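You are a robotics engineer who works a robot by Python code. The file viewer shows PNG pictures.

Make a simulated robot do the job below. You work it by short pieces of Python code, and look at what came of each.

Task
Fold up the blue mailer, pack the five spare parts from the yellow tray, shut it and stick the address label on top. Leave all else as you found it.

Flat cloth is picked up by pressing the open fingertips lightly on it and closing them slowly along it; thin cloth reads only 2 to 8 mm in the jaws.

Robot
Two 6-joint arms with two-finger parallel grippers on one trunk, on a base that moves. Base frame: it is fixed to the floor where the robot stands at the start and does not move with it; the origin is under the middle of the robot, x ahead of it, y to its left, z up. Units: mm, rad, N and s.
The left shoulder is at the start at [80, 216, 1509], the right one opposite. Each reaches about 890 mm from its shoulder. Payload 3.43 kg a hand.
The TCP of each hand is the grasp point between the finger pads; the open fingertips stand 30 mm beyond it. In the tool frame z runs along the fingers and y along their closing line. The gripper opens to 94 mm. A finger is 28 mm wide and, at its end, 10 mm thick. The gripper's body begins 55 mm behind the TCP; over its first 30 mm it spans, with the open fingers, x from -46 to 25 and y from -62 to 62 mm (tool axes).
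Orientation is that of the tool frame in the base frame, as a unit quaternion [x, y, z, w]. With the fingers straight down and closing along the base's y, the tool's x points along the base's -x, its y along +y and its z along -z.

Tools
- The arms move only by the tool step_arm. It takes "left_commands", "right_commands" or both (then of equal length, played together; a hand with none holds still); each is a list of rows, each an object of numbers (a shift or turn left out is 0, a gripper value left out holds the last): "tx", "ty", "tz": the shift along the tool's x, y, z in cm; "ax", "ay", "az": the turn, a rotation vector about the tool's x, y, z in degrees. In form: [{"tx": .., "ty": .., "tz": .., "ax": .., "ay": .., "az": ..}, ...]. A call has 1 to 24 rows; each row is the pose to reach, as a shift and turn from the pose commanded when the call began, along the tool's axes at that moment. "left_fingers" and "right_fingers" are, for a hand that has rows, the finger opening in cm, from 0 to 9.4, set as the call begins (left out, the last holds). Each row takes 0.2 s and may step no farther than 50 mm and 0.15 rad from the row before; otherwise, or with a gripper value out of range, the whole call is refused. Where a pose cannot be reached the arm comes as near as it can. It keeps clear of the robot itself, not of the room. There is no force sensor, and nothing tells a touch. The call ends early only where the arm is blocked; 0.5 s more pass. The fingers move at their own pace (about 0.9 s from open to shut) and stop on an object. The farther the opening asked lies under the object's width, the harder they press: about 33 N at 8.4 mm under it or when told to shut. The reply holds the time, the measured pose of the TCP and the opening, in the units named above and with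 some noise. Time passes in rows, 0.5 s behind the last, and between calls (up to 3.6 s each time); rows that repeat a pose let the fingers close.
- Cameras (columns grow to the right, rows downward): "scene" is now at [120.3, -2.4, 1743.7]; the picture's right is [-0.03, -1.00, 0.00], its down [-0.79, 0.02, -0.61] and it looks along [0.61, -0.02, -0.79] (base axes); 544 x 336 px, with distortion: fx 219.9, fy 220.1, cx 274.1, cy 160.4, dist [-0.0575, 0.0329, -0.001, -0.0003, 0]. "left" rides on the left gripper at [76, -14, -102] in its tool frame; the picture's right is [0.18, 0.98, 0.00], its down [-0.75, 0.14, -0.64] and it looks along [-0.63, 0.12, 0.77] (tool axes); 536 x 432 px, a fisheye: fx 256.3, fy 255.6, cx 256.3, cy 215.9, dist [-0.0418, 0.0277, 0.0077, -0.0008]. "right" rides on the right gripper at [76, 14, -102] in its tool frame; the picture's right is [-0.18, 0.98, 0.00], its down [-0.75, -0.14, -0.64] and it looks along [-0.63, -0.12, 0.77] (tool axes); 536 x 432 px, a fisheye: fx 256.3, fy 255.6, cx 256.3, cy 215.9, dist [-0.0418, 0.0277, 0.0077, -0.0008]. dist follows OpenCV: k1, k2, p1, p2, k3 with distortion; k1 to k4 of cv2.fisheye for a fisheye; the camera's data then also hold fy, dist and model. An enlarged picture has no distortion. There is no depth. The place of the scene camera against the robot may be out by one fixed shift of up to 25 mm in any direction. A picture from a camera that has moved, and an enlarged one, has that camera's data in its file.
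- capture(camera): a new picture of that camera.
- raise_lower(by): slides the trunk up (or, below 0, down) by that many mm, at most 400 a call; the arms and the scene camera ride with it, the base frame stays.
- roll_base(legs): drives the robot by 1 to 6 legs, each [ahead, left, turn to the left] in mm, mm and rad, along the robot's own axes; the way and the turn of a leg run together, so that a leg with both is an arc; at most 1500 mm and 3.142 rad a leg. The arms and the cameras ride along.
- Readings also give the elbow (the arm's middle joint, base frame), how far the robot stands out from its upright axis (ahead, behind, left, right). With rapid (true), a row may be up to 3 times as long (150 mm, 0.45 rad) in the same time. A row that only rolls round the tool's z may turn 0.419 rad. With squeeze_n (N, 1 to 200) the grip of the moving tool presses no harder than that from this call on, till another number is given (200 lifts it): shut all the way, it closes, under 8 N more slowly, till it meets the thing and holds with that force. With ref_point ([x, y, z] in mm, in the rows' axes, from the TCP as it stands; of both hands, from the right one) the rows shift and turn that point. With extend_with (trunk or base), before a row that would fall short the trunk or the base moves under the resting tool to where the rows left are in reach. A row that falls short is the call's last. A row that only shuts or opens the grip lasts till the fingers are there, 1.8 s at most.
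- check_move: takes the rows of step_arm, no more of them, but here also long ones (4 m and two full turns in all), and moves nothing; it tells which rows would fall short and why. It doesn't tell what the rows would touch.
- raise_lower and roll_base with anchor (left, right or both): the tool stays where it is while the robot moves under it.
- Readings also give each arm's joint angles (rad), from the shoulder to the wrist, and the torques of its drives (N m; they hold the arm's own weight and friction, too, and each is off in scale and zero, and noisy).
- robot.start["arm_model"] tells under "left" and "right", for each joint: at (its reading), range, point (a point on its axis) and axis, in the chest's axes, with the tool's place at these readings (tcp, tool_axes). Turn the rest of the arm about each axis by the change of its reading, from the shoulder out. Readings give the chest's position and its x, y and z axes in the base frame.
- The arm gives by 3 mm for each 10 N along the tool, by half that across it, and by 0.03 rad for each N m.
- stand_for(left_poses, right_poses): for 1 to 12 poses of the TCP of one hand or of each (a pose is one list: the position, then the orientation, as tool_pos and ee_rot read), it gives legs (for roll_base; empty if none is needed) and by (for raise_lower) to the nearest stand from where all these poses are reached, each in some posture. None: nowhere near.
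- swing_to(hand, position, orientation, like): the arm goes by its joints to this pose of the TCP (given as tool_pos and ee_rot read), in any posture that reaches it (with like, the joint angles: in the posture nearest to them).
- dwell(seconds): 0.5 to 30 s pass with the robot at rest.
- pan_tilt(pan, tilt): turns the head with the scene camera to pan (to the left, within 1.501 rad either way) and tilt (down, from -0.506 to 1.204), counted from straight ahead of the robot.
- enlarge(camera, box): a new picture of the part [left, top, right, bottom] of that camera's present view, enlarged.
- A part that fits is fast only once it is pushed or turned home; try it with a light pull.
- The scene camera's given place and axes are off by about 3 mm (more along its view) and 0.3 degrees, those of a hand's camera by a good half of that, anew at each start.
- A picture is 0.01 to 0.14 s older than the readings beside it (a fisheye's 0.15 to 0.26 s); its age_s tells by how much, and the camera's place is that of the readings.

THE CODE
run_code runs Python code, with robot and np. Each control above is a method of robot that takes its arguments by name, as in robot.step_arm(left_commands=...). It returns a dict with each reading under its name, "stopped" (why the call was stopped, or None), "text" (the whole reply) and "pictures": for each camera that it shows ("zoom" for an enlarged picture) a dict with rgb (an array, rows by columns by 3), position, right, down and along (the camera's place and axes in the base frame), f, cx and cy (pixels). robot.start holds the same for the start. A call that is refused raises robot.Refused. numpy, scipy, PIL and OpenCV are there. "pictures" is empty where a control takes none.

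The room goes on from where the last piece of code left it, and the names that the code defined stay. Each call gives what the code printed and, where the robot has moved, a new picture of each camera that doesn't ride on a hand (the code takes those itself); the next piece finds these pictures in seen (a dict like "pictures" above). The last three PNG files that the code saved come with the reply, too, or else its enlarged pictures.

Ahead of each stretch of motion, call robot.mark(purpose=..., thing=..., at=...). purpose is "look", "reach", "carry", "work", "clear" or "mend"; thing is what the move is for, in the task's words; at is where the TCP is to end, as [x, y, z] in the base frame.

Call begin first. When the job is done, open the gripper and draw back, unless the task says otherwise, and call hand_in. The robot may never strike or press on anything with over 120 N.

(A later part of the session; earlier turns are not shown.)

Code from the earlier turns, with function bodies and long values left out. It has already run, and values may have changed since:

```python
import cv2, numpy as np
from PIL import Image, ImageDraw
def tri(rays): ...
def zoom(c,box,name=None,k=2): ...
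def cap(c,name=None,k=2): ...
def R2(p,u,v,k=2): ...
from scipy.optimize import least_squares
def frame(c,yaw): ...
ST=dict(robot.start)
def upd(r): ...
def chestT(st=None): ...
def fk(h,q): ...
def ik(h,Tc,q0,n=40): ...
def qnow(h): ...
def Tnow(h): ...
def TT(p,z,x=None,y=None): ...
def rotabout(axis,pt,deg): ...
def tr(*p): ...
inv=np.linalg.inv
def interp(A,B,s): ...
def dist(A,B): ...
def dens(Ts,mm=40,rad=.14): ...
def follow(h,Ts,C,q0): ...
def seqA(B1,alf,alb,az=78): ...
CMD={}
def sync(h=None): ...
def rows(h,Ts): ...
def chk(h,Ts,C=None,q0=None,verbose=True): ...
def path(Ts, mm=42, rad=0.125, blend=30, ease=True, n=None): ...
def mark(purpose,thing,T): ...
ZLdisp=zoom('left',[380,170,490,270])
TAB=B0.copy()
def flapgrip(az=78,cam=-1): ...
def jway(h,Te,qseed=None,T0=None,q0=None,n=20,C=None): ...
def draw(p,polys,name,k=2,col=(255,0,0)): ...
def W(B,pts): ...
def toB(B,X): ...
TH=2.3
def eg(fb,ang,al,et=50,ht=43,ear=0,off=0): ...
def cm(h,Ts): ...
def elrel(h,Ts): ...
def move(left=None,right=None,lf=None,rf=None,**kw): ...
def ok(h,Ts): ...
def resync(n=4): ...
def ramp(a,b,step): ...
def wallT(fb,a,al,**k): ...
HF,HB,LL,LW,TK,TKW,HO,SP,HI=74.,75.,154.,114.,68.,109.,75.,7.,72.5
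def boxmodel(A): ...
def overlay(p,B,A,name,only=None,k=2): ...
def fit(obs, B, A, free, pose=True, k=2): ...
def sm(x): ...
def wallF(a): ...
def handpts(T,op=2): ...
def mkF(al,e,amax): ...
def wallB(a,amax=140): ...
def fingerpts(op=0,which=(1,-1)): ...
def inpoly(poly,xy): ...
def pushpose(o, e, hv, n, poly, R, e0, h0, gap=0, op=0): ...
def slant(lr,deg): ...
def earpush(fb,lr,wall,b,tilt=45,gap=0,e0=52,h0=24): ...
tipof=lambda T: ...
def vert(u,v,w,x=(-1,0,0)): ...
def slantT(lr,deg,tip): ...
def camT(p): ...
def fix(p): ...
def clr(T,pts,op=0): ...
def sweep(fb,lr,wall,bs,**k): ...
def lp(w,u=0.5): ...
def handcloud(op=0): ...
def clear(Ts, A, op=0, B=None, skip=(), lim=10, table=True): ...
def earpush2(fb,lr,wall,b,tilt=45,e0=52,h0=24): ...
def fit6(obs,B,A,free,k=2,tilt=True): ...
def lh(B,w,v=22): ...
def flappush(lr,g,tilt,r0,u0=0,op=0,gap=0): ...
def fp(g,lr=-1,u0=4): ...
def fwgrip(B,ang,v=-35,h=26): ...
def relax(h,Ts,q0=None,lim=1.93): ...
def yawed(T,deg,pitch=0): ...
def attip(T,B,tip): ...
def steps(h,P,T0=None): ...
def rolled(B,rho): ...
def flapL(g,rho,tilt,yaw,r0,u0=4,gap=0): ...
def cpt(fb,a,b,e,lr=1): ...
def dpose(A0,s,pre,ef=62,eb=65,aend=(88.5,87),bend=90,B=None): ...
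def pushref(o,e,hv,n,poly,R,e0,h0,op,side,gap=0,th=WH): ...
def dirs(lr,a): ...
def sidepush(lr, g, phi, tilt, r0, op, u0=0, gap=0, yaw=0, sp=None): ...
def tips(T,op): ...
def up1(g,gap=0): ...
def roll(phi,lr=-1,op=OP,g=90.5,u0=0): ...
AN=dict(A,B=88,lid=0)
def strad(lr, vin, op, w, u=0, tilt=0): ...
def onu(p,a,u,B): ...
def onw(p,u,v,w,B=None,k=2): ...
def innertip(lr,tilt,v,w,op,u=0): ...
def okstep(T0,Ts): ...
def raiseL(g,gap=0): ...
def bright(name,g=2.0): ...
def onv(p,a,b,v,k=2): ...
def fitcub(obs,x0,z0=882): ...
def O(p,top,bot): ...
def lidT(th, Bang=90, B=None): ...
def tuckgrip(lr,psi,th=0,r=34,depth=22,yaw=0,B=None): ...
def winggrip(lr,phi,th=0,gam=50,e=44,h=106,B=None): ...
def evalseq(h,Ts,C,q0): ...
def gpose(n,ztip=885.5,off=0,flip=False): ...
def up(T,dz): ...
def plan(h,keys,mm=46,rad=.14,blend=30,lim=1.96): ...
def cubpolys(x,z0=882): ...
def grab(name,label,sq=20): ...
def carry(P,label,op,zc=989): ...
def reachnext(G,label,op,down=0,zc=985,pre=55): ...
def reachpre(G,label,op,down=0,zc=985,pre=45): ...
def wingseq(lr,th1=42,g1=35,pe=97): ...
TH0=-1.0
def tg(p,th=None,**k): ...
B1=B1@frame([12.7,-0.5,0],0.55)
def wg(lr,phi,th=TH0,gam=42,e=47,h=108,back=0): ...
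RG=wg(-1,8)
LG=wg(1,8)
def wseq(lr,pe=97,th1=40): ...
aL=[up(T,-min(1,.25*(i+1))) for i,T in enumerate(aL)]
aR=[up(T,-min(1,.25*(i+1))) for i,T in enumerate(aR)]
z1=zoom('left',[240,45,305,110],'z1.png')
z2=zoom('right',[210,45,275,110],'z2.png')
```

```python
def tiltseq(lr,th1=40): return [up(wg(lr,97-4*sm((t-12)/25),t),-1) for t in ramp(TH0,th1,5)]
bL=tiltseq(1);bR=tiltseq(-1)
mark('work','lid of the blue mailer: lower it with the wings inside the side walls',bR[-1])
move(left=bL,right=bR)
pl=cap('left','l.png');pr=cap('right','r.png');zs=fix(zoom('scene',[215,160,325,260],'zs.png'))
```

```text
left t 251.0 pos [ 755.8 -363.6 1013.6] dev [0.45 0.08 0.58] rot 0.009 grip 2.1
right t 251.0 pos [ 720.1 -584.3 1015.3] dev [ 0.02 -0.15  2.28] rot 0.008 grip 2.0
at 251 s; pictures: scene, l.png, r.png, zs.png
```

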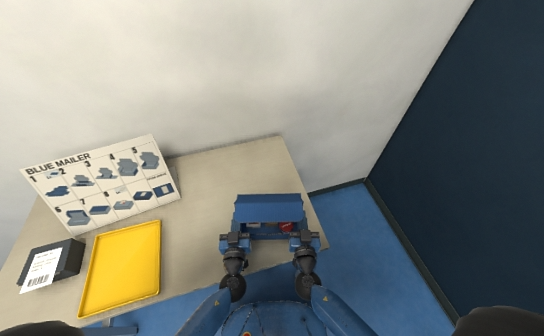

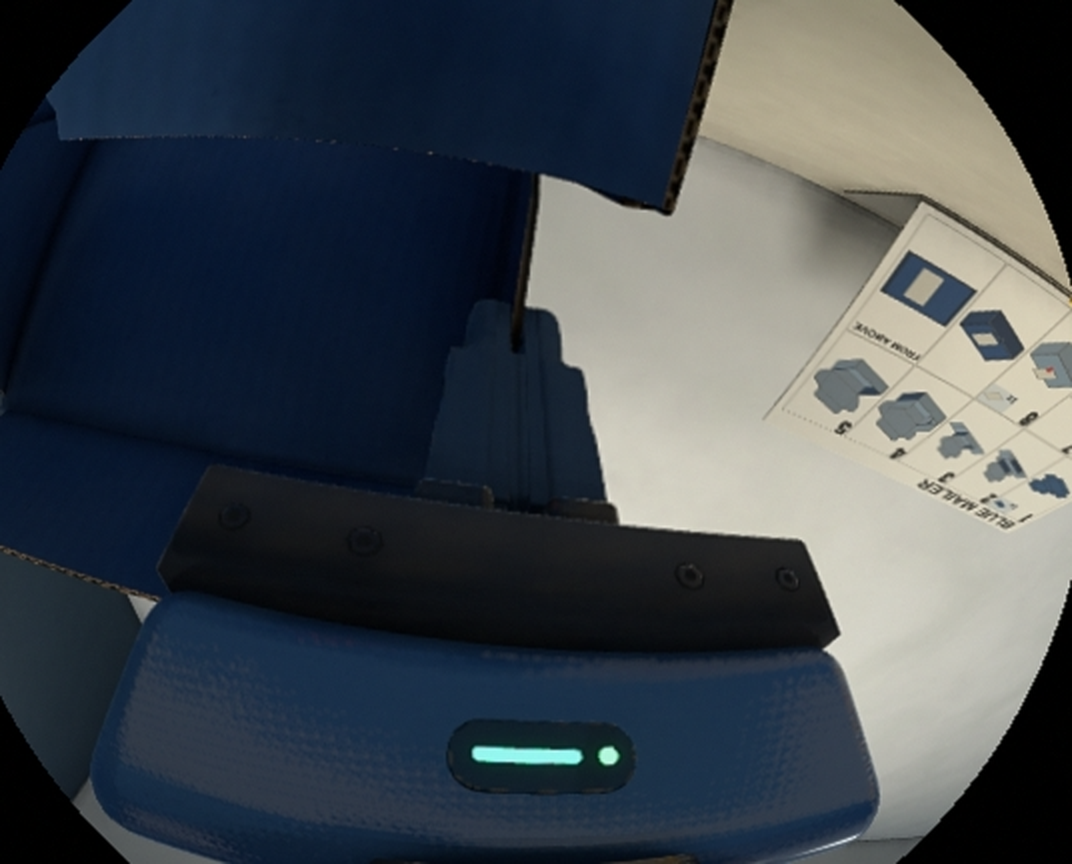

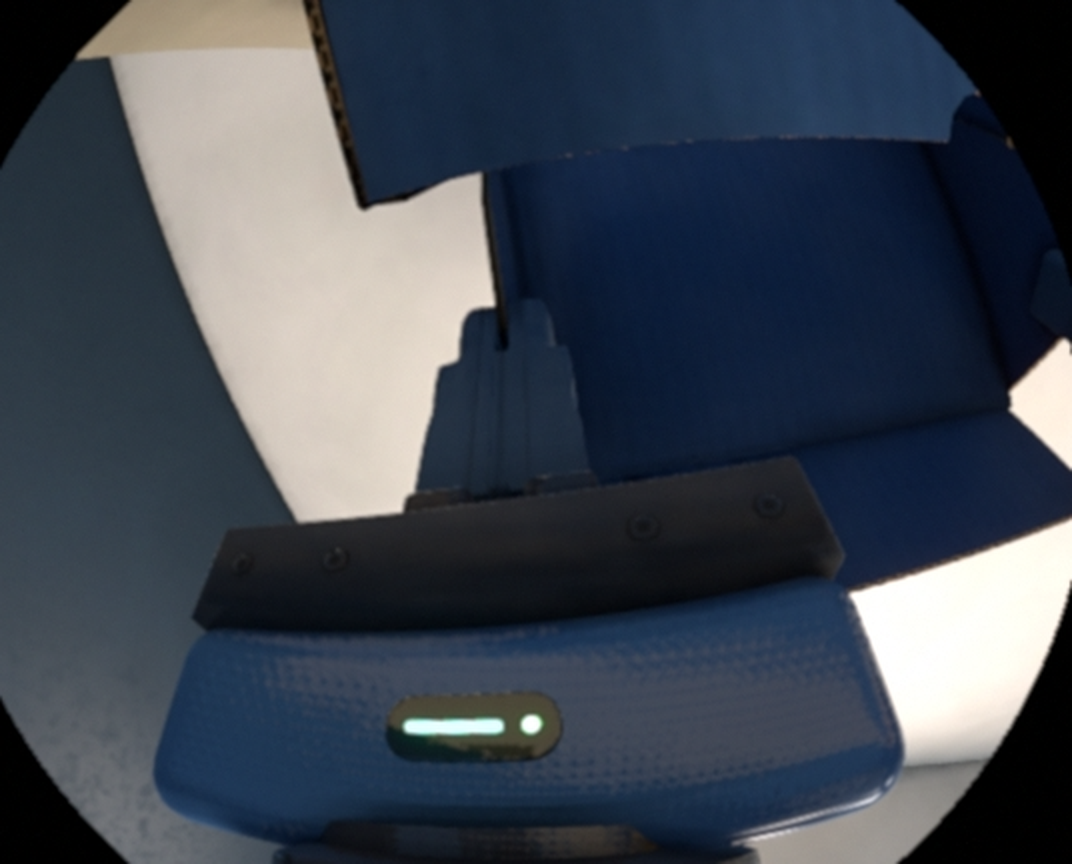

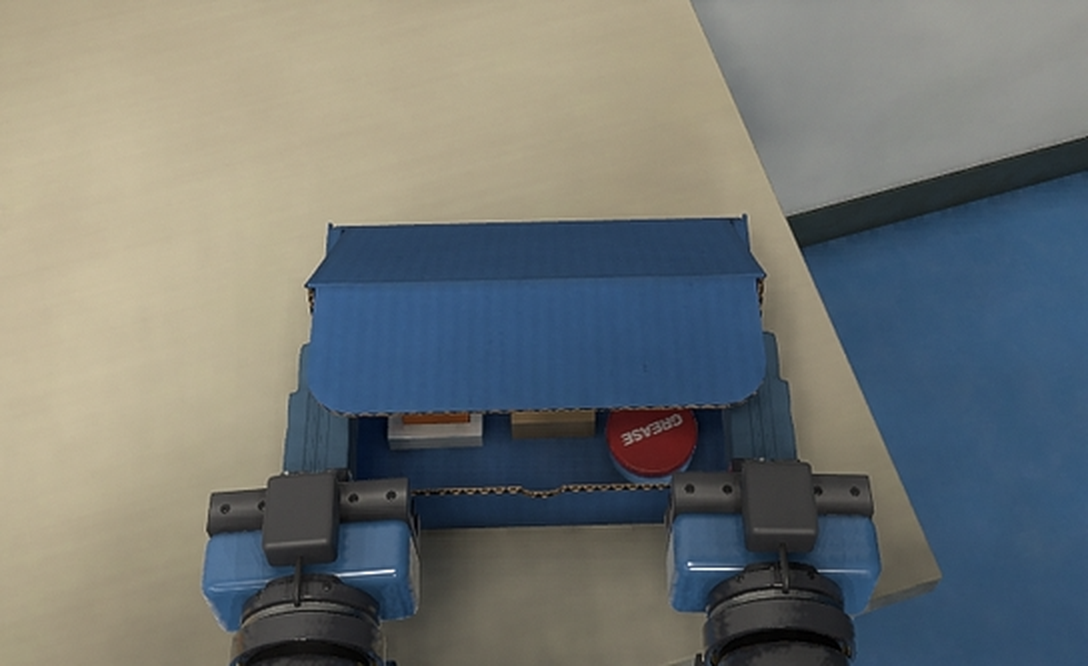

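```python
AN.update(lid=40,wL=92,wR=92)
def flapF(th,psi): return inv(B1)@lidT(th)@rotabout([0,-1,0],[0,0,LL],psi)@tr(0,0,LL)   # box coords; x outer normal, z along the flap
def tuckpush(th,psi,r=47,v=58,d=(.36,-.85,-.39),gap=0,roll=0):
    F=flapF(th,psi);R=(TT([0,0,0],d,x=[0,0,-1])@rotabout([0,0,1],[0,0,0],roll))[:3,:3]
    P=fingerpts(0)@R.T;n=F[:3,0];e=F[:3,2]
    cs=[np.array([14,s*10,30.])@R.T for s in(1,-1)];c=max(cs,key=lambda q:q[0])     # lower back corner of the tips
    pos=F[:3,3]+e*r+np.array([0,v,0])+n*TH-c
    Q=P+pos-F[:3,3];m=(Q@e<TK)&(Q@e>0)&(np.abs(Q[:,1])<TKW);pen=TH-(Q[m]@n).min()
    T=np.eye(4);T[:3,:3]=R;T[:3,3]=pos+n*(pen+gap);return B1@T,pen
for th,psi in [(40,47.5),(40,65),(40,84),(48,97),(57,103),(63,104),(66,104),(69,103),(72,101)]:
    T,pen=tuckpush(th,psi);F=flapF(th,psi);tip=F@[TH,0,TK,1]
    print(th,psi,'pen %.1f'%pen,'tip',toB(B1,tipof(T)).round(),'flap tip',tip[[0,2]].round(1),end=' ')
    clear([T],dict(AN,lid=th,tuck=psi),op=0,lim=9)
print(clear([CMD['right']],dict(AN,tuck=84),op=2,skip=('wR',),lim=20))
```

```text
40 47.5 pen 0.8 tip [-74.  49. 213.] flap tip [-87.8 200.5] near: {('finger', 'tuck'): (4.5, 0)}
40 65 pen 0.0 tip [-73.  49. 198.] flap tip [-86.3 179.9] near: {('finger', 'tuck'): (3.9, 0)}
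40 84 pen -0.0 tip [-67.  49. 184.] flap tip [-77.6 159.2] near: {('finger', 'tuck'): (3.4, 0)}
48 97 pen 0.0 tip [-71.  49. 156.] flap tip [-76.3 126. ] near: {('finger', 'tuck'): (2.8, 0)}
57 103 pen -0.0 tip [-75.  49. 131.] flap tip [-75.6  98.1] near: {('finger', 'tuck'): (2.4, 0)}
63 104 pen -0.0 tip [-78.  49. 115.] flap tip [-75.8  81.5] near: {('finger', 'tuck'): (2.2, 0)}
66 104 pen -0.0 tip [-79.  49. 107.] flap tip [-75.8  73.4] near: {('finger', 'tuck'): (2.2, 0)}
69 103 pen 0.6 tip [-81.  49.  99.] flap tip [-76.5  65.5] near: {('finger', 'tuck'): (2.0, 0)}
72 101 pen 1.1 tip [-84.  49.  92.] flap tip [-78.   57.7] near: {('finger', 'tuck'): (2.0, 0), ('finger', 'F'): (4.0, 0)}
near: {('finger', 'tuck'): (6.0, 0)}
{('finger', 'tuck'): (6.0, 0)}
at 251 s; pictures: none, as the robot has not moved
```

```python
OPF=12
def tuckpush(th,psi,r=47,v=60,d=(.36,-.85,-.39),gap=0,op=OPF):
    F=flapF(th,psi);R=TT([0,0,0],d,x=[0,0,-1])[:3,:3]
    P=fingerpts(op)@R.T;n=F[:3,0];e=F[:3,2]
    cs=[np.array([14,s*(10+op/2),30.])@R.T for s in(1,-1)];c=max(cs,key=lambda q:q[0])
    pos=F[:3,3]+e*r+np.array([0,v,0])+n*TH-c
    Q=P+pos-F[:3,3];m=(Q@e<TK)&(Q@e>0)&(np.abs(Q[:,1])<TKW);pen=TH-(Q[m]@n).min()
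    T=np.eye(4);T[:3,:3]=R;T[:3,3]=pos+n*(pen+gap);return B1@T
L0=CMD['left'];La=L0@tr(0,0,-34);Ld=tuckpush(40,47.5,gap=12)
Lb=attip(interp(La,Ld,.3),B1,[-80,142,158]);Lc=attip(interp(La,Ld,.7),B1,[-82,140,222])
TsL=plan('left',[L0,La,Lb,Lc,Ld,tuckpush(40,47.5,gap=1)],blend=18,mm=30)
PushA=[tuckpush(40,p) for p in ramp(47.5,80,9)]
print(len(TsL),[toB(B1,tipof(T)).round().tolist() for T in TsL])
clear(dens(TsL[1:-1],5,.04),AN,op=OPF,lim=10);print(ok('left',TsL+PushA))
seqB=[(40,80),(43,89),(48,97),(53,101),(58,103.5),(63,104.5),(67,104),(71,102)]
PushB=[tuckpush(*a) for a in seqB]
for T,a in zip(PushB,seqB): clear([T],dict(AN,lid=a[0],tuck=a[1]),op=OPF,lim=9,skip=('tuck',))
print(ok('left',TsL+PushA+PushB))
hc=np.concatenate(handcloud(OPF));print('lowest',(hc@PushB[-1][:3,:3].T+PushB[-1][:3,3])[:,2].min())
```

```text
12 [[-43.0, 112.0, 131.0], [-64.0, 118.0, 139.0], [-71.0, 128.0, 147.0], [-78.0, 139.0, 156.0], [-80.0, 141.0, 170.0], [-80.0, 141.0, 187.0], [-81.0, 140.0, 204.0], [-82.0, 137.0, 219.0], [-81.0, 112.0, 223.0], [-80.0, 83.0, 224.0], [-79.0, 55.0, 223.0], [-79.0, 49.0, 214.0]]
near: {}
left n 17 err 0.000 mg [1.16 0.45 0.29 0.84 0.51 1.03] qend [ 0.17 -0.31  2.11 -2.02  1.45  1.88] elbow z 1122 maxdq 0.48
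CM left 17 left hand would fall short: row 6, 7, 8, 9, 10, 11, 12, 13, 14, 15, 16, 17 (row 6: the arm would meet the robot's body; short by 18.0 mm and 0.122 rad; another posture of the arm reaches the last pose; with extend_with the robot looks for a place from which the rows are in reach)
False
near: {}
near: {}
near: {}
near: {}
near: {}
near: {}
near: {}
near: {('finger', 'F'): (6.3, 0)}
left n 25 err 0.000 mg [1.16 0.45 0.29 0.84 0.51 1.03] qend [ 0.18 -0.34  1.85 -1.97  1.34  1.6 ] elbow z 1122 maxdq 0.48
CM left 13 left hand would fall short: row 3, 4, 5, 6, 7, 8, 9, 10, 11, 12, 13 (row 3: the arm would meet the robot's body; short by 16.0 mm and 0.122 rad; another posture of the arm reaches the last pose; with extend_with the robot looks for a place from which the rows are in reach)
False
lowest 923.2579997537698
at 251 s; pictures: scene
```

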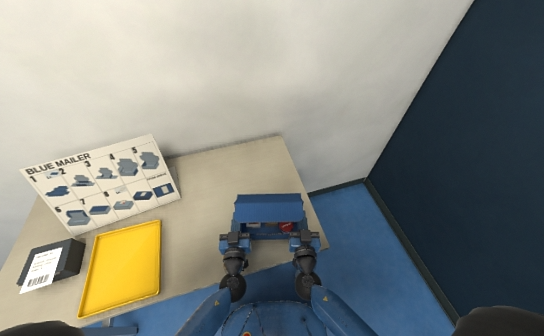

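```python
h_,w_=ZLdisp['rgb'].shape[:2];Image.fromarray(ZLdisp['rgb']).resize((2*w_,2*h_),Image.LANCZOS).save('zl.png');print(ZLdisp['position'])
zd2=fix(zoom('scene',[14,240,86,296],'zd.png'))
```

```text
[ 609.5 -100.1 1206.3]
at 251 s; pictures: zl.png, zd.png
```

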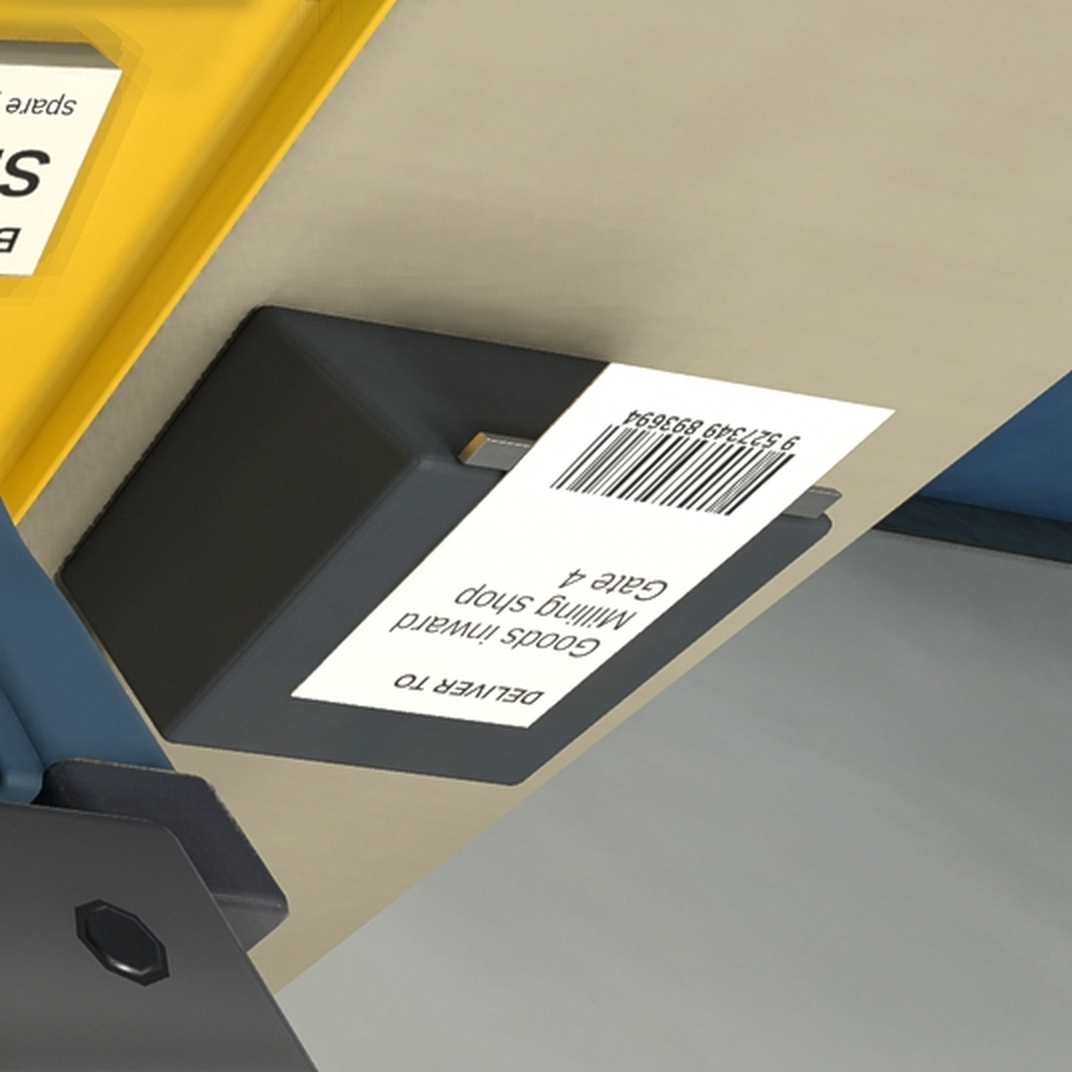

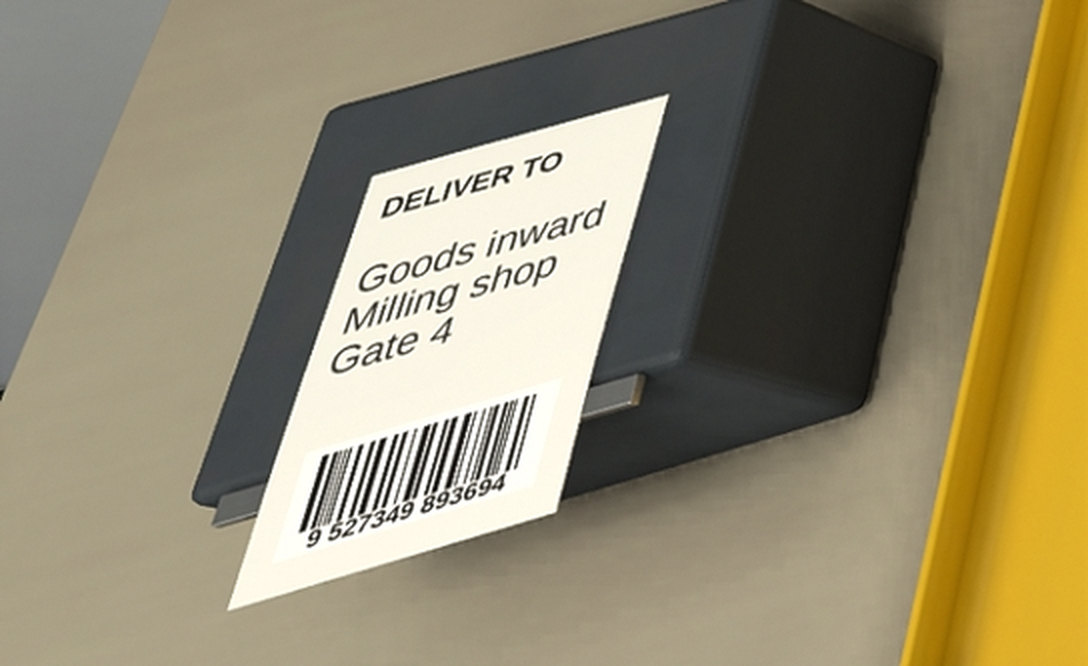

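```python
q=dict(zd2);q['position']=zd2['position']+[1,2.5,0]
LB={}
for n,a,b in [('FR',(556,513),(612,362)),('FL',(227,610),(896,409)),('BR',(669,94),(291,696)),('BL',(371,176),(527,727)),('bar FR',(632,401),(481,434)),('bar BR',(639,373),(457,461)),('disp FR top',(686,360),(417,456)),('disp FR bot',(862,405),(262,307))]:
    X,e=tri([R2(q,*a),R2(ZLdisp,*b)]);LB[n]=X;print(n,X,e)
print('w',np.linalg.norm(LB['FR']-LB['FL']),np.linalg.norm(LB['BR']-LB['BL']),'l',np.linalg.norm(LB['FR']-LB['BR']),np.linalg.norm(LB['FL']-LB['BL']))
d=LB['BR']+LB['BL']-LB['FR']-LB['FL'];print('yaw',np.degrees(np.arctan2(d[1],d[0])))
print(TAB)
```

```text
FR [683.71 230.47 957.84] [0.1, 0.1]
FL [675.29 306.7  957.3 ] [0.4, 0.4]
BR [796.67 243.85 958.49] [0.3, 0.3]
BL [788.44 320.3  957.7 ] [0.1, 0.1]
bar FR [711.01 226.08 952.42] [0.5, 0.5]
bar BR [718.63 226.66 952.91] [0.1, 0.1]
disp FR top [719.07 213.11 955.21] [0.0, 0.0]
disp FR bot [718.75 212.42 887.96] [0.4, 0.4]
w 76.69867739950043 76.89663451238286 l 113.75119291768368 113.97005557927035
yaw 6.80338158721943
[[   1.    -0.1    0.   815.3]
 [   0.1    1.     0.  -417.2]
 [   0.     0.     1.   880. ]
 [   0.     0.     0.     1. ]]
at 251 s; pictures: none, as the robot has not moved
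```

```python
LF=frame([679.5,268.6,957.3],6.8)     # label frame: origin at the middle of its front edge
def labgrip(depth=19,pitch=0,side=1,dz=0):
    p=np.radians(pitch);z=np.array([np.cos(p),0,-np.sin(p)]);return LF@TT(np.array([depth,0,dz])-30*z,z,x=[0,side,0])
def labplace(u=-38,v=0,w=100,pitch=12,side=1):
    p=np.radians(pitch);z=np.array([np.cos(p),0,-np.sin(p)]);return B1@TT(np.array([u,v,w])-30*z,z,x=[0,side,0])
C=chestT()
def shiftT(back,left,dz): return C@inv(C@tr(-back,left,dz))
def short(r): return [l[:230] for l in r['text'].split('\n') if 'reach' in l or 'short' in l]
for back,left in ((100,0),(130,0),(130,60),(160,60)):
    S=shiftT(back,left,0);L0=CMD['left']
    keys=[L0,S@attip(interp(La,Ld,.6),B1,[-125,140,205]),S@Ld]
    Ts=path(keys,mm=40)+[S@T for T in PushA[1::2]+PushB[1::2]]
    qs,e,mg,el=evalseq('left',Ts,C,qnow('left'));print(back,left,'flap',mg,qs[-1],el[-1].round(),short(robot.check_move(left_commands=rows('left',Ts[-24:]))))
    for dz in (0,-100,-180):
      for side in (1,-1):
        S2=shiftT(back,left,dz)
        q1=follow('left',dens([S@PushB[-1],S2@up(labgrip(-30,side=side),40),S2@labgrip(-30,side=side)]),C,qs[-1])[0][-1]
        a=evalseq('left',[S2@labgrip(-30,side=side),S2@labgrip(19,side=side)],C,q1)
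        b=evalseq('left',dens([S2@labgrip(19,side=side),S2@labplace(side=side)]),C,a[0][-1])
        print('    ',dz,side,'pick e%.3f'%a[1],a[0][-1],a[2].min().round(2),'place e%.3f'%b[1],b[0][-1],b[2].min().round(2),b[3][-1].round())
```

```text
100 0 flap [1.32 0.59 0.41 1.3  0.53 1.33] [ 0.12 -0.07  1.61  1.16 -1.3  -1.49] [  90.  217. -364.] ["left hand would fall short: row 3, 4, 5, 6, 7, 8, 9, 10, 11 (row 3: the arm can't take that pose from this posture; short by 11.0 mm and 0.087 rad; another posture of the arm reaches the last pose; with extend_with the robot looks"]
     0 1 pick e0.054 [ 1.45  0.63  0.2   1.86 -1.27 -3.93] -0.93 place e0.000 [-0.74  1.1  -1.08  3.88 -1.35 -4.73] -1.87 [ 332.  -13. -131.]
     0 -1 pick e0.054 [ 1.45  0.63  0.2   1.86 -1.27 -0.79] 0.16 place e0.000 [-0.74  1.1  -1.08  3.88 -1.35 -1.59] -1.32 [ 332.  -13. -131.]
     -100 1 pick e0.000 [ 1.45  0.33  1.07  1.64 -1.17 -3.32] -0.32 place e0.000 [-0.74 -0.13  1.86 -1.12 -0.82 -0.44] -0.25 [  73.  222. -364.]
     -100 -1 pick e0.000 [ 1.45  0.33  1.07  1.64 -1.17 -0.18] 0.32 place e0.000 [-0.74 -0.13  1.86 -1.12 -0.82  2.7 ] 0.3 [  73.  222. -364.]
     -180 1 pick e0.000 [ 1.45  0.29  1.38  1.53 -1.17 -3.03] -0.03 place e0.000 [-0.74 -0.09  2.08 -0.94 -0.96 -0.72] 0.03 [  83.  213. -364.]
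     -180 -1 pick e0.000 [ 1.45  0.29  1.38  1.53 -1.17  0.11] 0.32 place e0.000 [-0.74 -0.09  2.08 -0.94 -0.96  2.42] 0.23 [  83.  213. -364.]
130 0 flap [1.33 0.63 0.46 1.3  0.55 1.34] [ 0.11  0.01  1.52  1.17 -1.29 -1.49] [ 120.  220. -362.] ["left hand would fall short: row 3, 4, 5, 6, 7, 8, 9, 10 (row 3: the arm can't take that pose from this posture; short by 13.0 mm and 0.105 rad; another posture of the arm reaches the last pose; with extend_with the robot looks for"]
     0 1 pick e0.054 [ 1.38  0.59  0.3   1.89 -1.2  -3.89] -0.91 place e0.000 [-0.68 -0.03  1.45  4.85 -0.67 -6.3 ] -3.3 [  99.  200. -363.]
     0 -1 pick e0.038 [ 1.38  0.5   0.49  1.85 -1.17 -0.64] 0.2 place e0.000 [-0.68 -0.03  1.45  4.85 -0.67 -3.16] -1.99 [  99.  200. -363.]
     -100 1 pick e0.000 [ 1.38  0.35  1.05  1.66 -1.11 -3.34] -0.34 place e0.000 [-0.68 -0.07  1.8  -1.08 -0.77 -0.47] -0.26 [  90.  207. -364.]
     -100 -1 pick e0.000 [ 1.38  0.35  1.05  1.66 -1.11 -0.2 ] 0.39 place e0.000 [-0.68 -0.07  1.8  -1.08 -0.77  2.67] 0.34 [  90.  207. -364.]
     -180 1 pick e0.000 [ 1.38  0.31  1.36  1.52 -1.11 -3.03] -0.03 place e0.000 [-0.68 -0.03  2.01 -0.89 -0.91 -0.76] 0.03 [ 101.  199. -363.]
     -180 -1 pick e0.000 [ 1.38  0.31  1.36  1.52 -1.11  0.11] 0.39 place e0.000 [-0.68 -0.03  2.01 -0.89 -0.91  2.38] 0.29 [ 101.  199. -363.]
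130 60 flap [1.3  0.64 0.44 1.31 0.68 1.34] [-0.06  0.    1.52  1.15 -1.13 -1.42] [ 118.  213. -362.] ["left hand would fall short: row 3, 4, 5, 6 (row 3: the arm can't take that pose from this posture; short by 5.0 mm and 0.035 rad; another posture of the arm reaches the last pose; with extend_with the robot looks for a place from "]
     0 1 pick e0.000 [ 1.36  0.31  0.75  1.83 -1.14 -3.71] -0.7 place e0.000 [-0.8   0.08  1.32  4.84 -0.79 -6.25] -3.25 [ 126.  168. -358.]
     0 -1 pick e0.000 [ 1.36  0.31  0.75  1.83 -1.14 -0.56] 0.4 place e0.000 [-0.8   0.08  1.32  4.84 -0.79 -3.11] -1.98 [ 126.  168. -358.]
     -100 1 pick e0.000 [ 1.36  0.16  1.31  1.62 -1.08 -3.25] -0.25 place e0.000 [-0.8   0.05  1.68 -1.16 -0.88 -0.39] -0.21 [ 117.  177. -360.]
     -100 -1 pick e0.000 [ 1.36  0.16  1.31  1.62 -1.08 -0.11] 0.4 place e0.000 [-0.8   0.05  1.68 -1.16 -0.88  2.75] 0.25 [ 117.  177. -360.]
     -180 1 pick e0.000 [ 1.36  0.14  1.59  1.49 -1.08 -2.96] 0.04 place e0.000 [-0.8   0.08  1.89 -1.   -1.   -0.66] 0.08 [ 126.  168. -358.]
     -180 -1 pick e0.000 [ 1.36  0.14  1.59  1.49 -1.08  0.18] 0.4 place e0.000 [-0.8   0.08  1.89 -1.   -1.    2.48] 0.28 [ 126.  168. -358.]
160 60 flap [1.31 0.66 0.5  1.32 0.69 1.35] [-0.05  0.09  1.42  1.15 -1.13 -1.44] [ 149.  212. -357.] ["left hand would fall short: row 3, 4, 5, 6 (row 3: the arm can't take that pose from this posture; short by 7.0 mm and 0.052 rad; another posture of the arm reaches the last pose; with extend_with the robot looks for a place from "]
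     0 1 pick e0.000 [ 1.28  0.34  0.7   1.88 -1.09 -3.75] -0.74 place e0.000 [-0.75  0.15  1.24  4.82 -0.73 -6.23] -3.24 [ 145.  155. -353.]
     0 -1 pick e0.000 [ 1.28  0.34  0.7   1.88 -1.09 -0.6 ] 0.48 place e0.000 [-0.75  0.15  1.24  4.82 -0.73 -3.09] -1.95 [ 145.  155. -353.]
     -100 1 pick e0.000 [ 1.28  0.18  1.28  1.64 -1.01 -3.27] -0.27 place e0.000 [-0.75  0.11  1.6  -1.14 -0.82 -0.4 ] -0.22 [ 135.  165. -356.]
     -100 -1 pick e0.000 [ 1.28  0.18  1.28  1.64 -1.01 -0.13] 0.48 place e0.000 [-0.75  0.11  1.6  -1.14 -0.82  2.74] 0.26 [ 135.  165. -356.]
     -180 1 pick e0.000 [ 1.28  0.16  1.57  1.47 -1.01 -2.96] 0.04 place e0.000 [-0.75  0.14  1.82 -0.97 -0.95 -0.68] 0.09 [ 143.  157. -354.]
     -180 -1 pick e0.000 [ 1.28  0.16  1.57  1.47 -1.01  0.18] 0.48 place e0.000 [-0.75  0.14  1.82 -0.97 -0.95  2.46] 0.33 [ 143.  157. -354.]
at 251 s; pictures: scene
```

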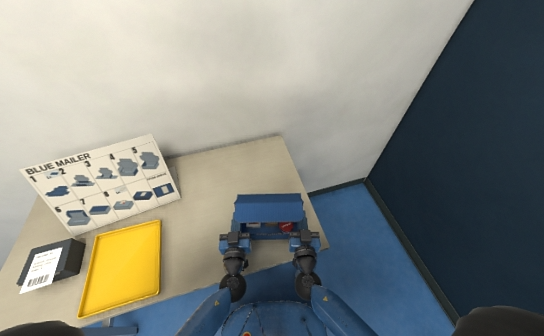

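```python
def qpath(h,qs,C,n=30):
    out=[]
    for a,b in zip(qs[:-1],qs[1:]): out+=[C@fk(h,a+(b-a)*s)[0] for s in np.linspace(0,1,n,endpoint=False)]
    return out+[C@fk(h,qs[-1])[0]]
def flipq(q): q=q.copy();q[3]-=np.pi*np.sign(q[3]);q[4]*=-1;q[5]-=np.pi*np.sign(q[5]);return q
back,left=130,60;C2=C@tr(-back,left,0);S=C@inv(C2)
L0n=inv(S)@CMD['left'];q0=ik('left',inv(C2)@L0n,qnow('left'))[0];print(toB(B1,tipof(L0n)),q0)
Lc=attip(Ld,B1,[-92,120,228])
qc=ik('left',inv(C2)@Lc,np.array([0,0,1.8,-2,1.2,1.6]))[0];print(qc)
fine=qpath('left',[q0,qc],C2,12);fine[0]=L0n;fine[-1]=Lc
Ts=path(fine+[Ld,tuckpush(40,47.5,gap=1)],mm=36,rad=.135,blend=14)
qs,e,mg,el=evalseq('left',Ts,C2,q0);print(len(Ts),okstep(L0n,Ts),e,mg);print(qs)
clear(dens(Ts[:-1],6,.05),AN,op=30,lim=12)
print(short(robot.check_move(left_commands=rows('left',[S@T for T in Ts+PushA[1::2]+PushB[1::2]][:24]))))
def spinehold(op=76,u=-5,tilt=20,pre=0):
    a=np.radians(tilt);z=np.array([0,np.sin(a),-np.cos(a)])
    tip=np.array([u,-(119.5+14*np.cos(a)),79.3-(14*np.cos(a)-6)*np.tan(a)])
    return B1@TT(tip-30*z+pre*z,z,x=[0,-1,0])
qr=ik('right',inv(C2)@CMD['right'],qnow('right'))[0];print('R anchored',qr)
print(ik('right',inv(C2)@spinehold(),np.array([0,.3,1.3,.3,-1.7,-1.5])))
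for th,psi in((40,80),(55,102),(71,102)): clear([spinehold()],dict(AN,lid=th,tuck=psi),op=76,lim=12)
```

```text
[-156.24  173.09  128.79] [-0.64 -0.47  1.85 -1.58 -0.67  1.74]
[ 0.15  0.02  1.93 -2.04  1.5   2.02]
14 [34.13  0.13] 0.0001566549832570748 [1.26 0.7  0.64 0.75 0.58 0.91]
[[-0.61 -0.45  1.86 -1.6  -0.58  1.75]
 [-0.55 -0.41  1.86 -1.64 -0.4   1.77]
 [-0.48 -0.37  1.87 -1.68 -0.22  1.79]
 [-0.4  -0.33  1.88 -1.68 -0.02  1.78]
 [-0.33 -0.28  1.88 -1.77  0.18  1.85]
 [-0.25 -0.23  1.89 -1.81  0.39  1.88]
 [-0.18 -0.18  1.9  -1.85  0.6   1.91]
 [-0.1  -0.13  1.91 -1.9   0.82  1.93]
 [-0.03 -0.09  1.91 -1.94  1.02  1.96]
 [ 0.05 -0.04  1.92 -1.98  1.23  1.99]
 [ 0.12  0.    1.93 -2.02  1.42  2.01]
 [ 0.06  0.03  1.92 -2.07  1.42  2.05]
 [-0.03  0.04  1.89 -2.11  1.34  2.09]
 [-0.05  0.04  1.86 -2.12  1.31  2.07]]
near: {('finger', 'tuck'): (0.5, 21)}
['every row is in reach']
R anchored [-0.22 -0.2   1.65 -1.46 -0.25  1.53]
(array([ 0.09,  0.5 ,  1.19,  0.35, -1.71, -1.62]), np.float64(1.163931601316411e-06))
near: {('finger', 'oR'): (3.0, 0), ('finger', 'sR'): (3.0, 0), ('finger', 'iR'): (5.4, 0), ('finger', 'eBR'): (8.8, 0), ('finger', 'wR'): (6.5, 0), ('finger', 'eFR'): (6.5, 0), ('bulge', 'lid'): (10.3, 0), ('bulge', 'wR'): (10.3, 0)}
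near: {('finger', 'oR'): (3.0, 0), ('finger', 'sR'): (3.0, 0), ('finger', 'iR'): (5.4, 0), ('finger', 'eBR'): (8.8, 0), ('finger', 'lid'): (11.6, 0), ('finger', 'wR'): (6.2, 0), ('finger', 'eFR'): (6.5, 0)}
near: {('finger', 'oR'): (3.0, 0), ('finger', 'sR'): (3.0, 0), ('finger', 'iR'): (5.4, 0), ('finger', 'eBR'): (8.8, 0), ('finger', 'lid'): (7.6, 0), ('finger', 'wR'): (5.8, 0), ('finger', 'eFR'): (6.5, 0)}
at 251 s; pictures: scene
```

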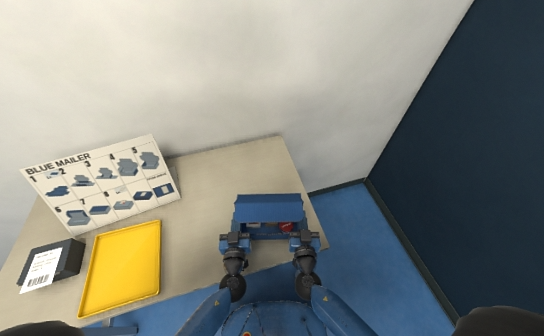

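```python
mark('clear','left wing of the lid',L0n)
move(left=[CMD['left']],lf=34)
mark('reach','tuck flap of the lid, from a stand with room for the elbow',L0n)
Rb=Tnow('right').copy()
r=upd(robot.roll_base(legs=[[-130,60,0]],anchor='right'))
print(r['stopped'],r['robot x, y, heading'],r['chest position'],'R moved',Tnow('right')[:3,3]-Rb[:3,3],dist(Rb,Tnow('right')),r['right_grip_width'])
print([l for l in r['text'].split('\n') if 'short' in l or 'anchor' in l])
sync('left');sync('right');print(qnow('left'),qnow('right'))
pl=cap('left','l.png');ps=cap('scene','s.png')
```

```text
left t 251.9 pos [ 756.8 -362.9 1012. ] dev [ 1.45  0.78 -1.02] rot 0.004 grip 33.7
None [201.6, -337.3, -0.164] [203.2, -336.0, 1477.8] R moved [-0.2 -0.5  0.1] (np.float64(0.5477225575051454), 0.004639405952676707) 1.9
[]
[-0.64 -0.47  1.85 -1.59 -0.67  1.74] [-0.21 -0.2   1.66 -1.45 -0.24  1.51]
at 255 s; pictures: scene, l.png, s.png
```

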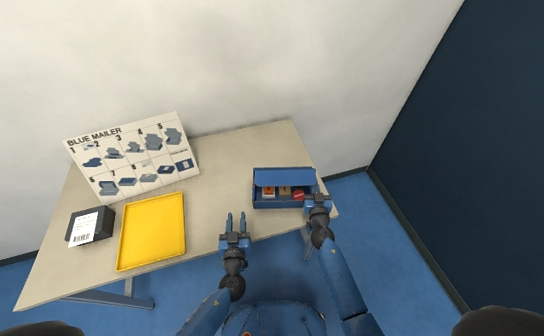

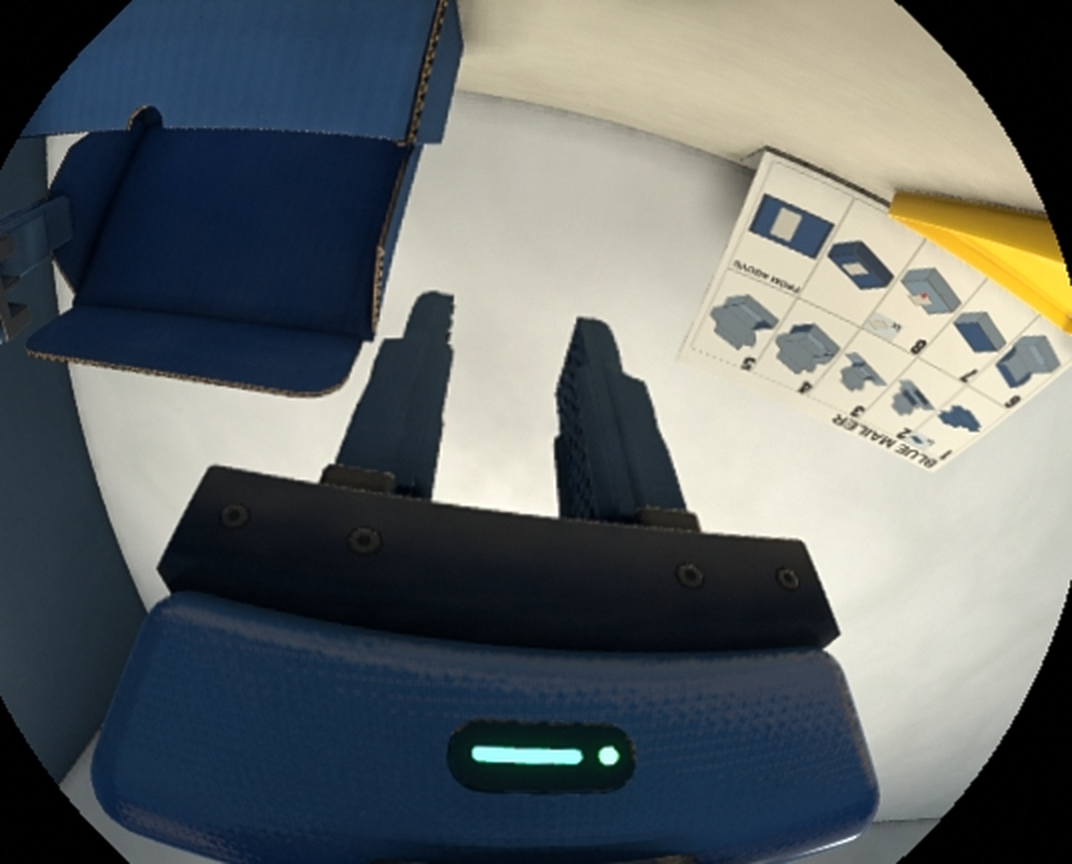

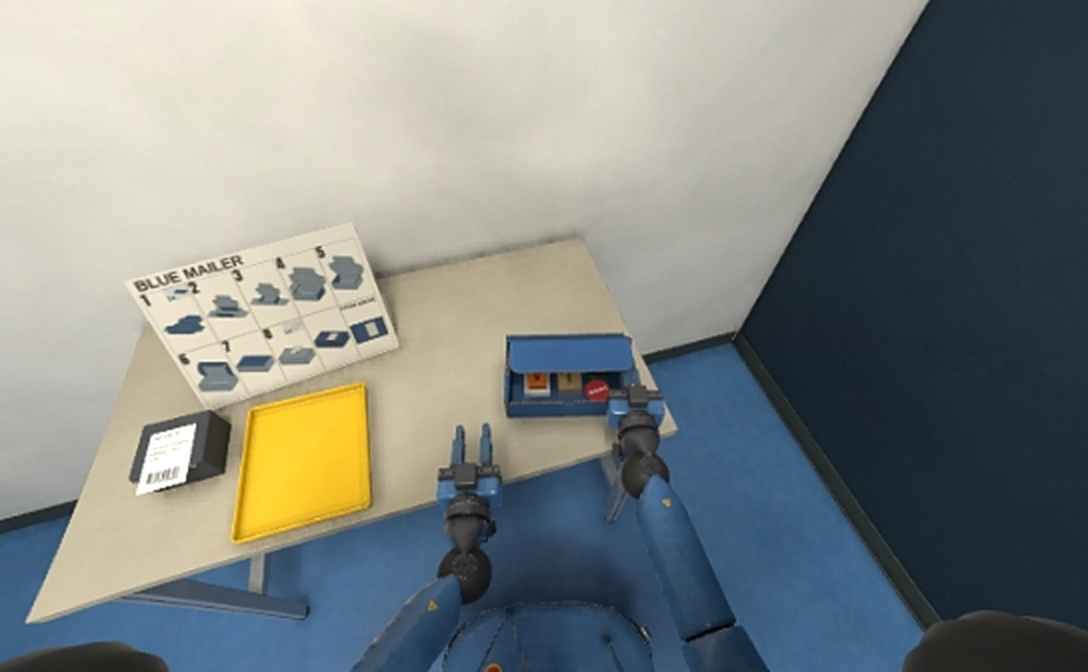

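```python
zs=fix(zoom('scene',[240,150,345,220],'zs.png'))
overlay(zs,B1,AN,'so.png',only=['base','F','oL','oR','lid','tuck','wL']);overlay(pl,B1,AN,'lo.png',only=['F','oL','lid','tuck','wL','wR'])
```

```text
at 255 s; pictures: zs.png, so.png, lo.png
```

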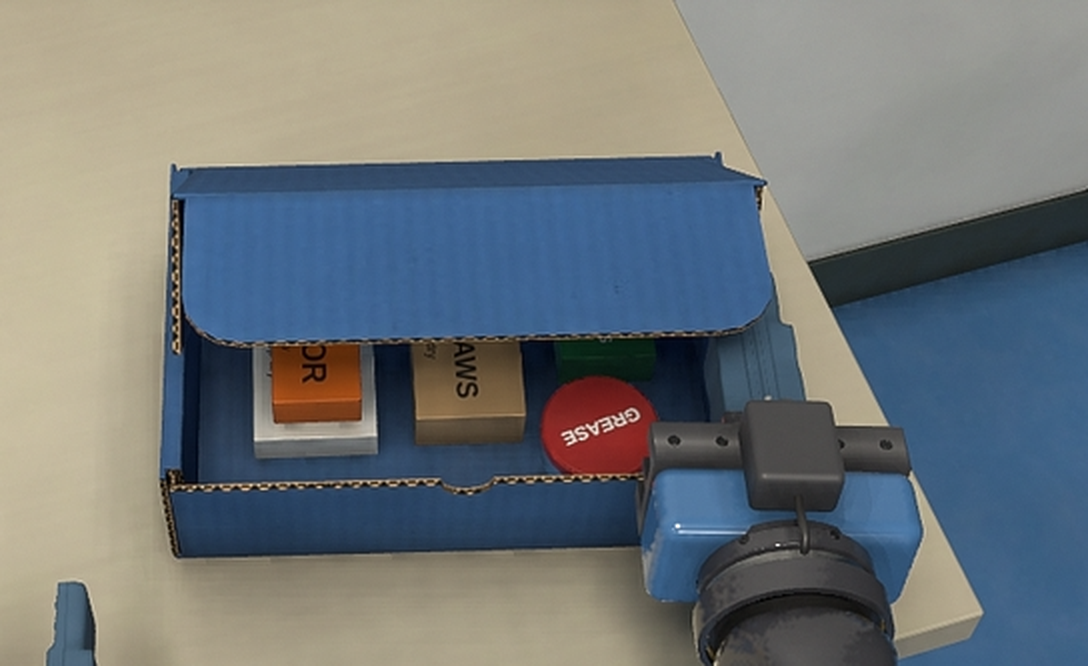

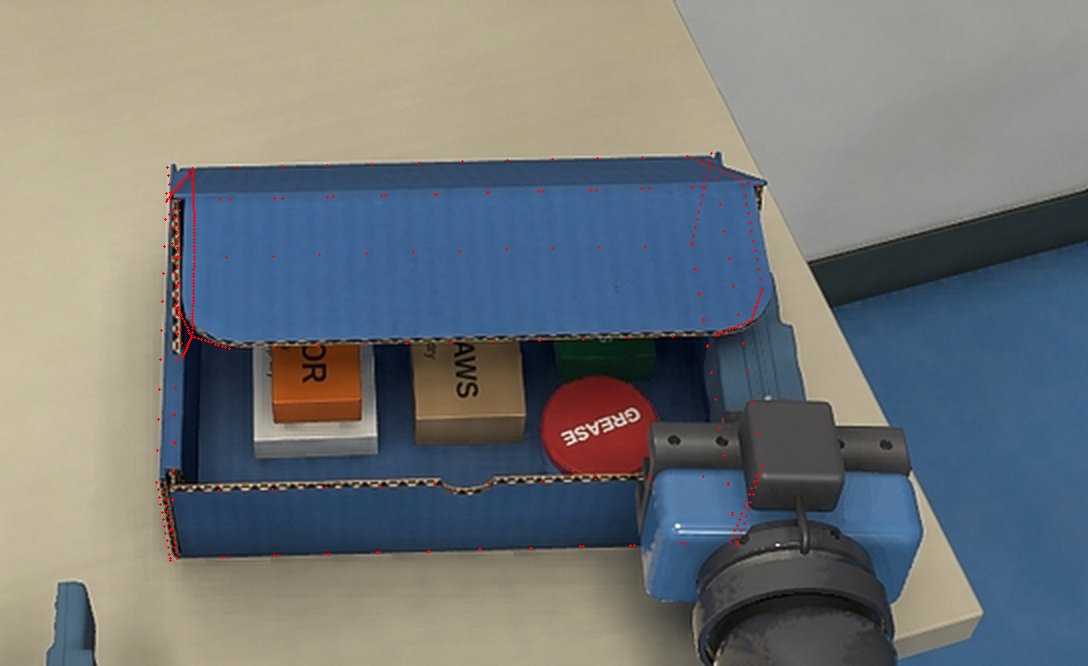

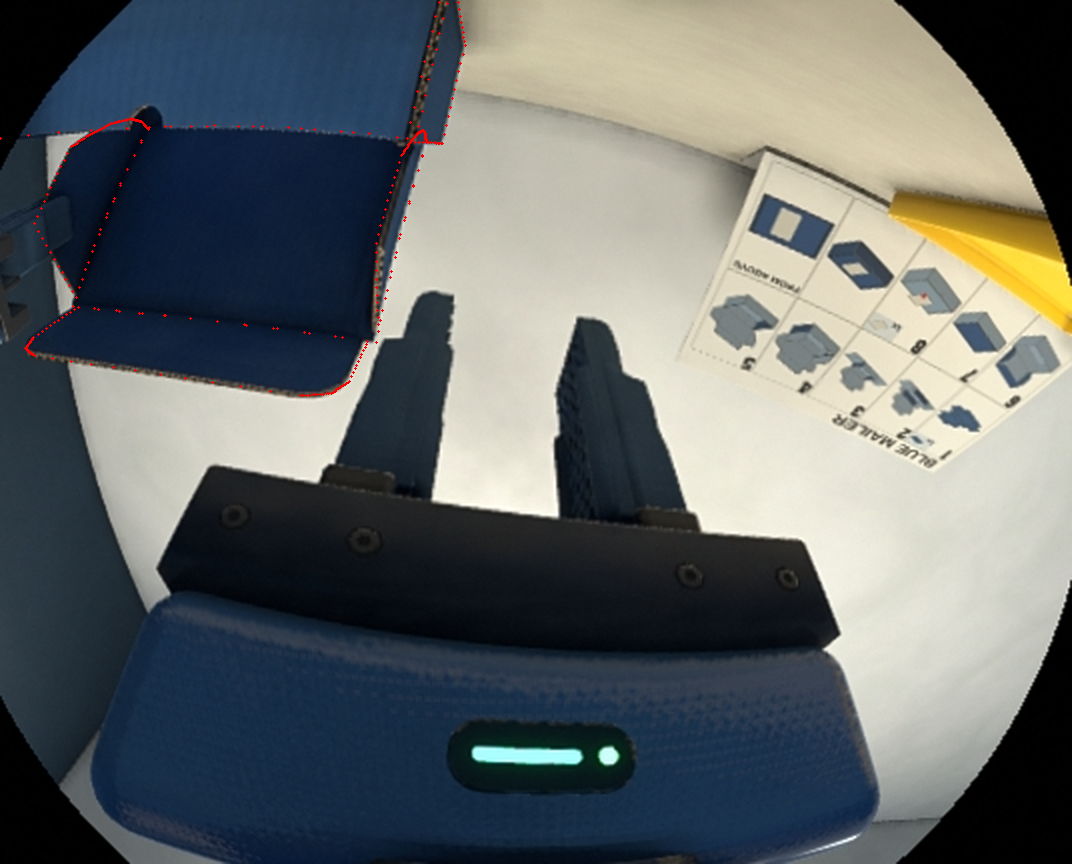

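```python
print('box corners in the table frame',[toB(TAB,W(B1,[a,b,0])[0]).round() for a,b in((81,-128),(-81,-128))])
C=chestT();L0=CMD['left'];q0=ik('left',inv(C)@L0,qnow('left'))[0]
Lc=attip(Ld,B1,[-105,150,232])
qc=ik('left',inv(C)@Lc,np.array([0,0,1.8,-2,1.2,1.6]))[0]
fine=qpath('left',[q0,qc],C,12);fine[0]=L0;fine[-1]=Lc
Ts=path(fine+[Ld,tuckpush(40,47.5,gap=1)],mm=36,rad=.135,blend=14)
print(len(Ts),okstep(L0,Ts),[toB(B1,tipof(T)).round().tolist() for T in Ts])
nr=clear(dens(Ts[:-1],6,.05),AN,op=14,lim=12)
assert ok('left',Ts+PushA) and all(v[0]>7 for v in nr.values())
mark('reach','tuck flap of the lid',Ts[-1])
move(left=Ts,lf=OPF);print(qnow('left'))
pl=cap('left','l0.png')
mark('work','tuck flap of the lid: push it down',PushA[-1])
move(left=PushA)
pl=cap('left','l.png');zs=fix(zoom('scene',[240,150,345,220],'zs.png'))
```

```text
box corners in the table frame [array([  17., -207.,    0.]), array([-139., -166.,    0.])]
15 [33.87  0.13] [[-143.0, 160.0, 139.0], [-123.0, 135.0, 157.0], [-105.0, 113.0, 176.0], [-90.0, 94.0, 196.0], [-79.0, 81.0, 214.0], [-73.0, 74.0, 227.0], [-71.0, 73.0, 237.0], [-72.0, 79.0, 241.0], [-78.0, 93.0, 242.0], [-87.0, 113.0, 239.0], [-99.0, 138.0, 234.0], [-98.0, 122.0, 230.0], [-89.0, 89.0, 228.0], [-81.0, 57.0, 225.0], [-79.0, 49.0, 214.0]]
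near: {('finger', 'tuck'): (0.1, 19)}
left n 20 err 0.000 mg [1.28 0.69 0.61 0.75 0.5  0.91] qend [-0.05  0.04  1.78 -2.09  1.27  1.99] elbow z 1114 maxdq 0.22
CM left 20 every row is in reach
Traceback (most recent call last):
  File "code147", line 9, in <module>
    assert ok('left',Ts+PushA) and all(v[0]>7 for v in nr.values())
           ^^^^^^^^^^^^^^^^^^^^^^^^^^^^^^^^^^^^^^^^^^^^^^^^^^^^^^^^
AssertionError
at 255 s; pictures: scene
```

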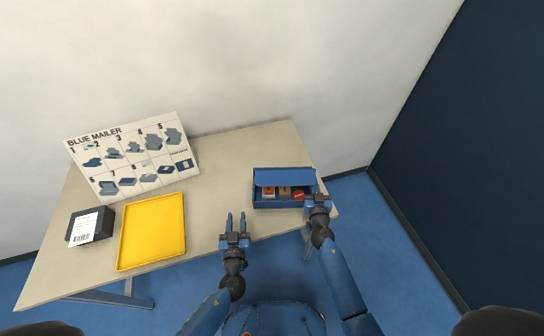

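```python
def wristpath(h,T0,T1,q1,via,n=40,C=None,q0=None,tipz=30):
    # tip along a smooth curve through via (world), wrist joints even from start to end
    from scipy.interpolate import CubicSpline
    C=chestT() if C is None else C
    q0=ik(h,inv(C)@T0,qnow(h) if q0 is None else q0)[0];q1=ik(h,inv(C)@T1,q1)[0]
    tp=lambda T:T[:3,3]+tipz*T[:3,2]
    P=np.array([tp(T0)]+list(via)+[tp(T1)]);c=np.r_[0,np.cumsum(np.linalg.norm(np.diff(P,axis=0),axis=1))];cs=CubicSpline(c/c[-1],P,bc_type='natural')
    out=[T0];qa=q0[:3].copy()
    for s in np.linspace(0,1,n)[1:-1]:
        qw=q0[3:]+(q1[3:]-q0[3:])*s
        qa=least_squares(lambda a:tp(C@fk(h,np.r_[a,qw])[0])-cs(s),qa).x;out.append(C@fk(h,np.r_[qa,qw])[0])
    return out+[T1]
fine=wristpath('left',L0,Ld,np.array([0,0,1.8,-2,1.2,1.9]),W(B1,[[-140,140,200],[-112,95,230]]))
Ts=path(fine+[tuckpush(40,47.5,gap=1)],mm=36,rad=.135,blend=10)
print(len(Ts),okstep(L0,Ts),[toB(B1,tipof(T)).round().tolist() for T in Ts])
nr=clear(dens(Ts[:-1],6,.05),AN,op=14,lim=12)
assert ok('left',Ts+PushA) and all(v[0]>7 for v in nr.values())
mark('reach','tuck flap of the lid',Ts[-1])
move(left=Ts,lf=OPF);print(qnow('left'))
pl=cap('left','l0.png')
mark('work','tuck flap of the lid: push it down',PushA[-1])
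move(left=PushA)
pl=cap('left','l.png');zs=fix(zoom('scene',[240,150,345,220],'zs.png'))
```

```text
11 [24.47  0.13] [[-154.0, 170.0, 142.0], [-150.0, 160.0, 166.0], [-144.0, 148.0, 189.0], [-136.0, 133.0, 207.0], [-127.0, 118.0, 220.0], [-117.0, 102.0, 228.0], [-107.0, 88.0, 231.0], [-98.0, 75.0, 231.0], [-89.0, 63.0, 229.0], [-81.0, 52.0, 226.0], [-79.0, 49.0, 214.0]]
near: {}
left n 16 err 0.000 mg [1.31 0.62 0.49 0.75 0.69 0.91] qend [-0.05  0.04  1.78 -2.09  1.27  1.99] elbow z 1114 maxdq 0.27
CM left 16 left hand would fall short: row 4 (row 4: the arm can't take that pose from this posture; short by 24.0 mm and 0.14 rad; another posture of the arm reaches the last pose; with extend_with the robot looks for a place from which the rows are in reach)
Traceback (most recent call last):
  File "code148", line 17, in <module>
    assert ok('left',Ts+PushA) and all(v[0]>7 for v in nr.values())
           ^^^^^^^^^^^^^^^^^^^^^^^^^^^^^^^^^^^^^^^^^^^^^^^^^^^^^^^^
AssertionError
at 255 s; pictures: scene
```

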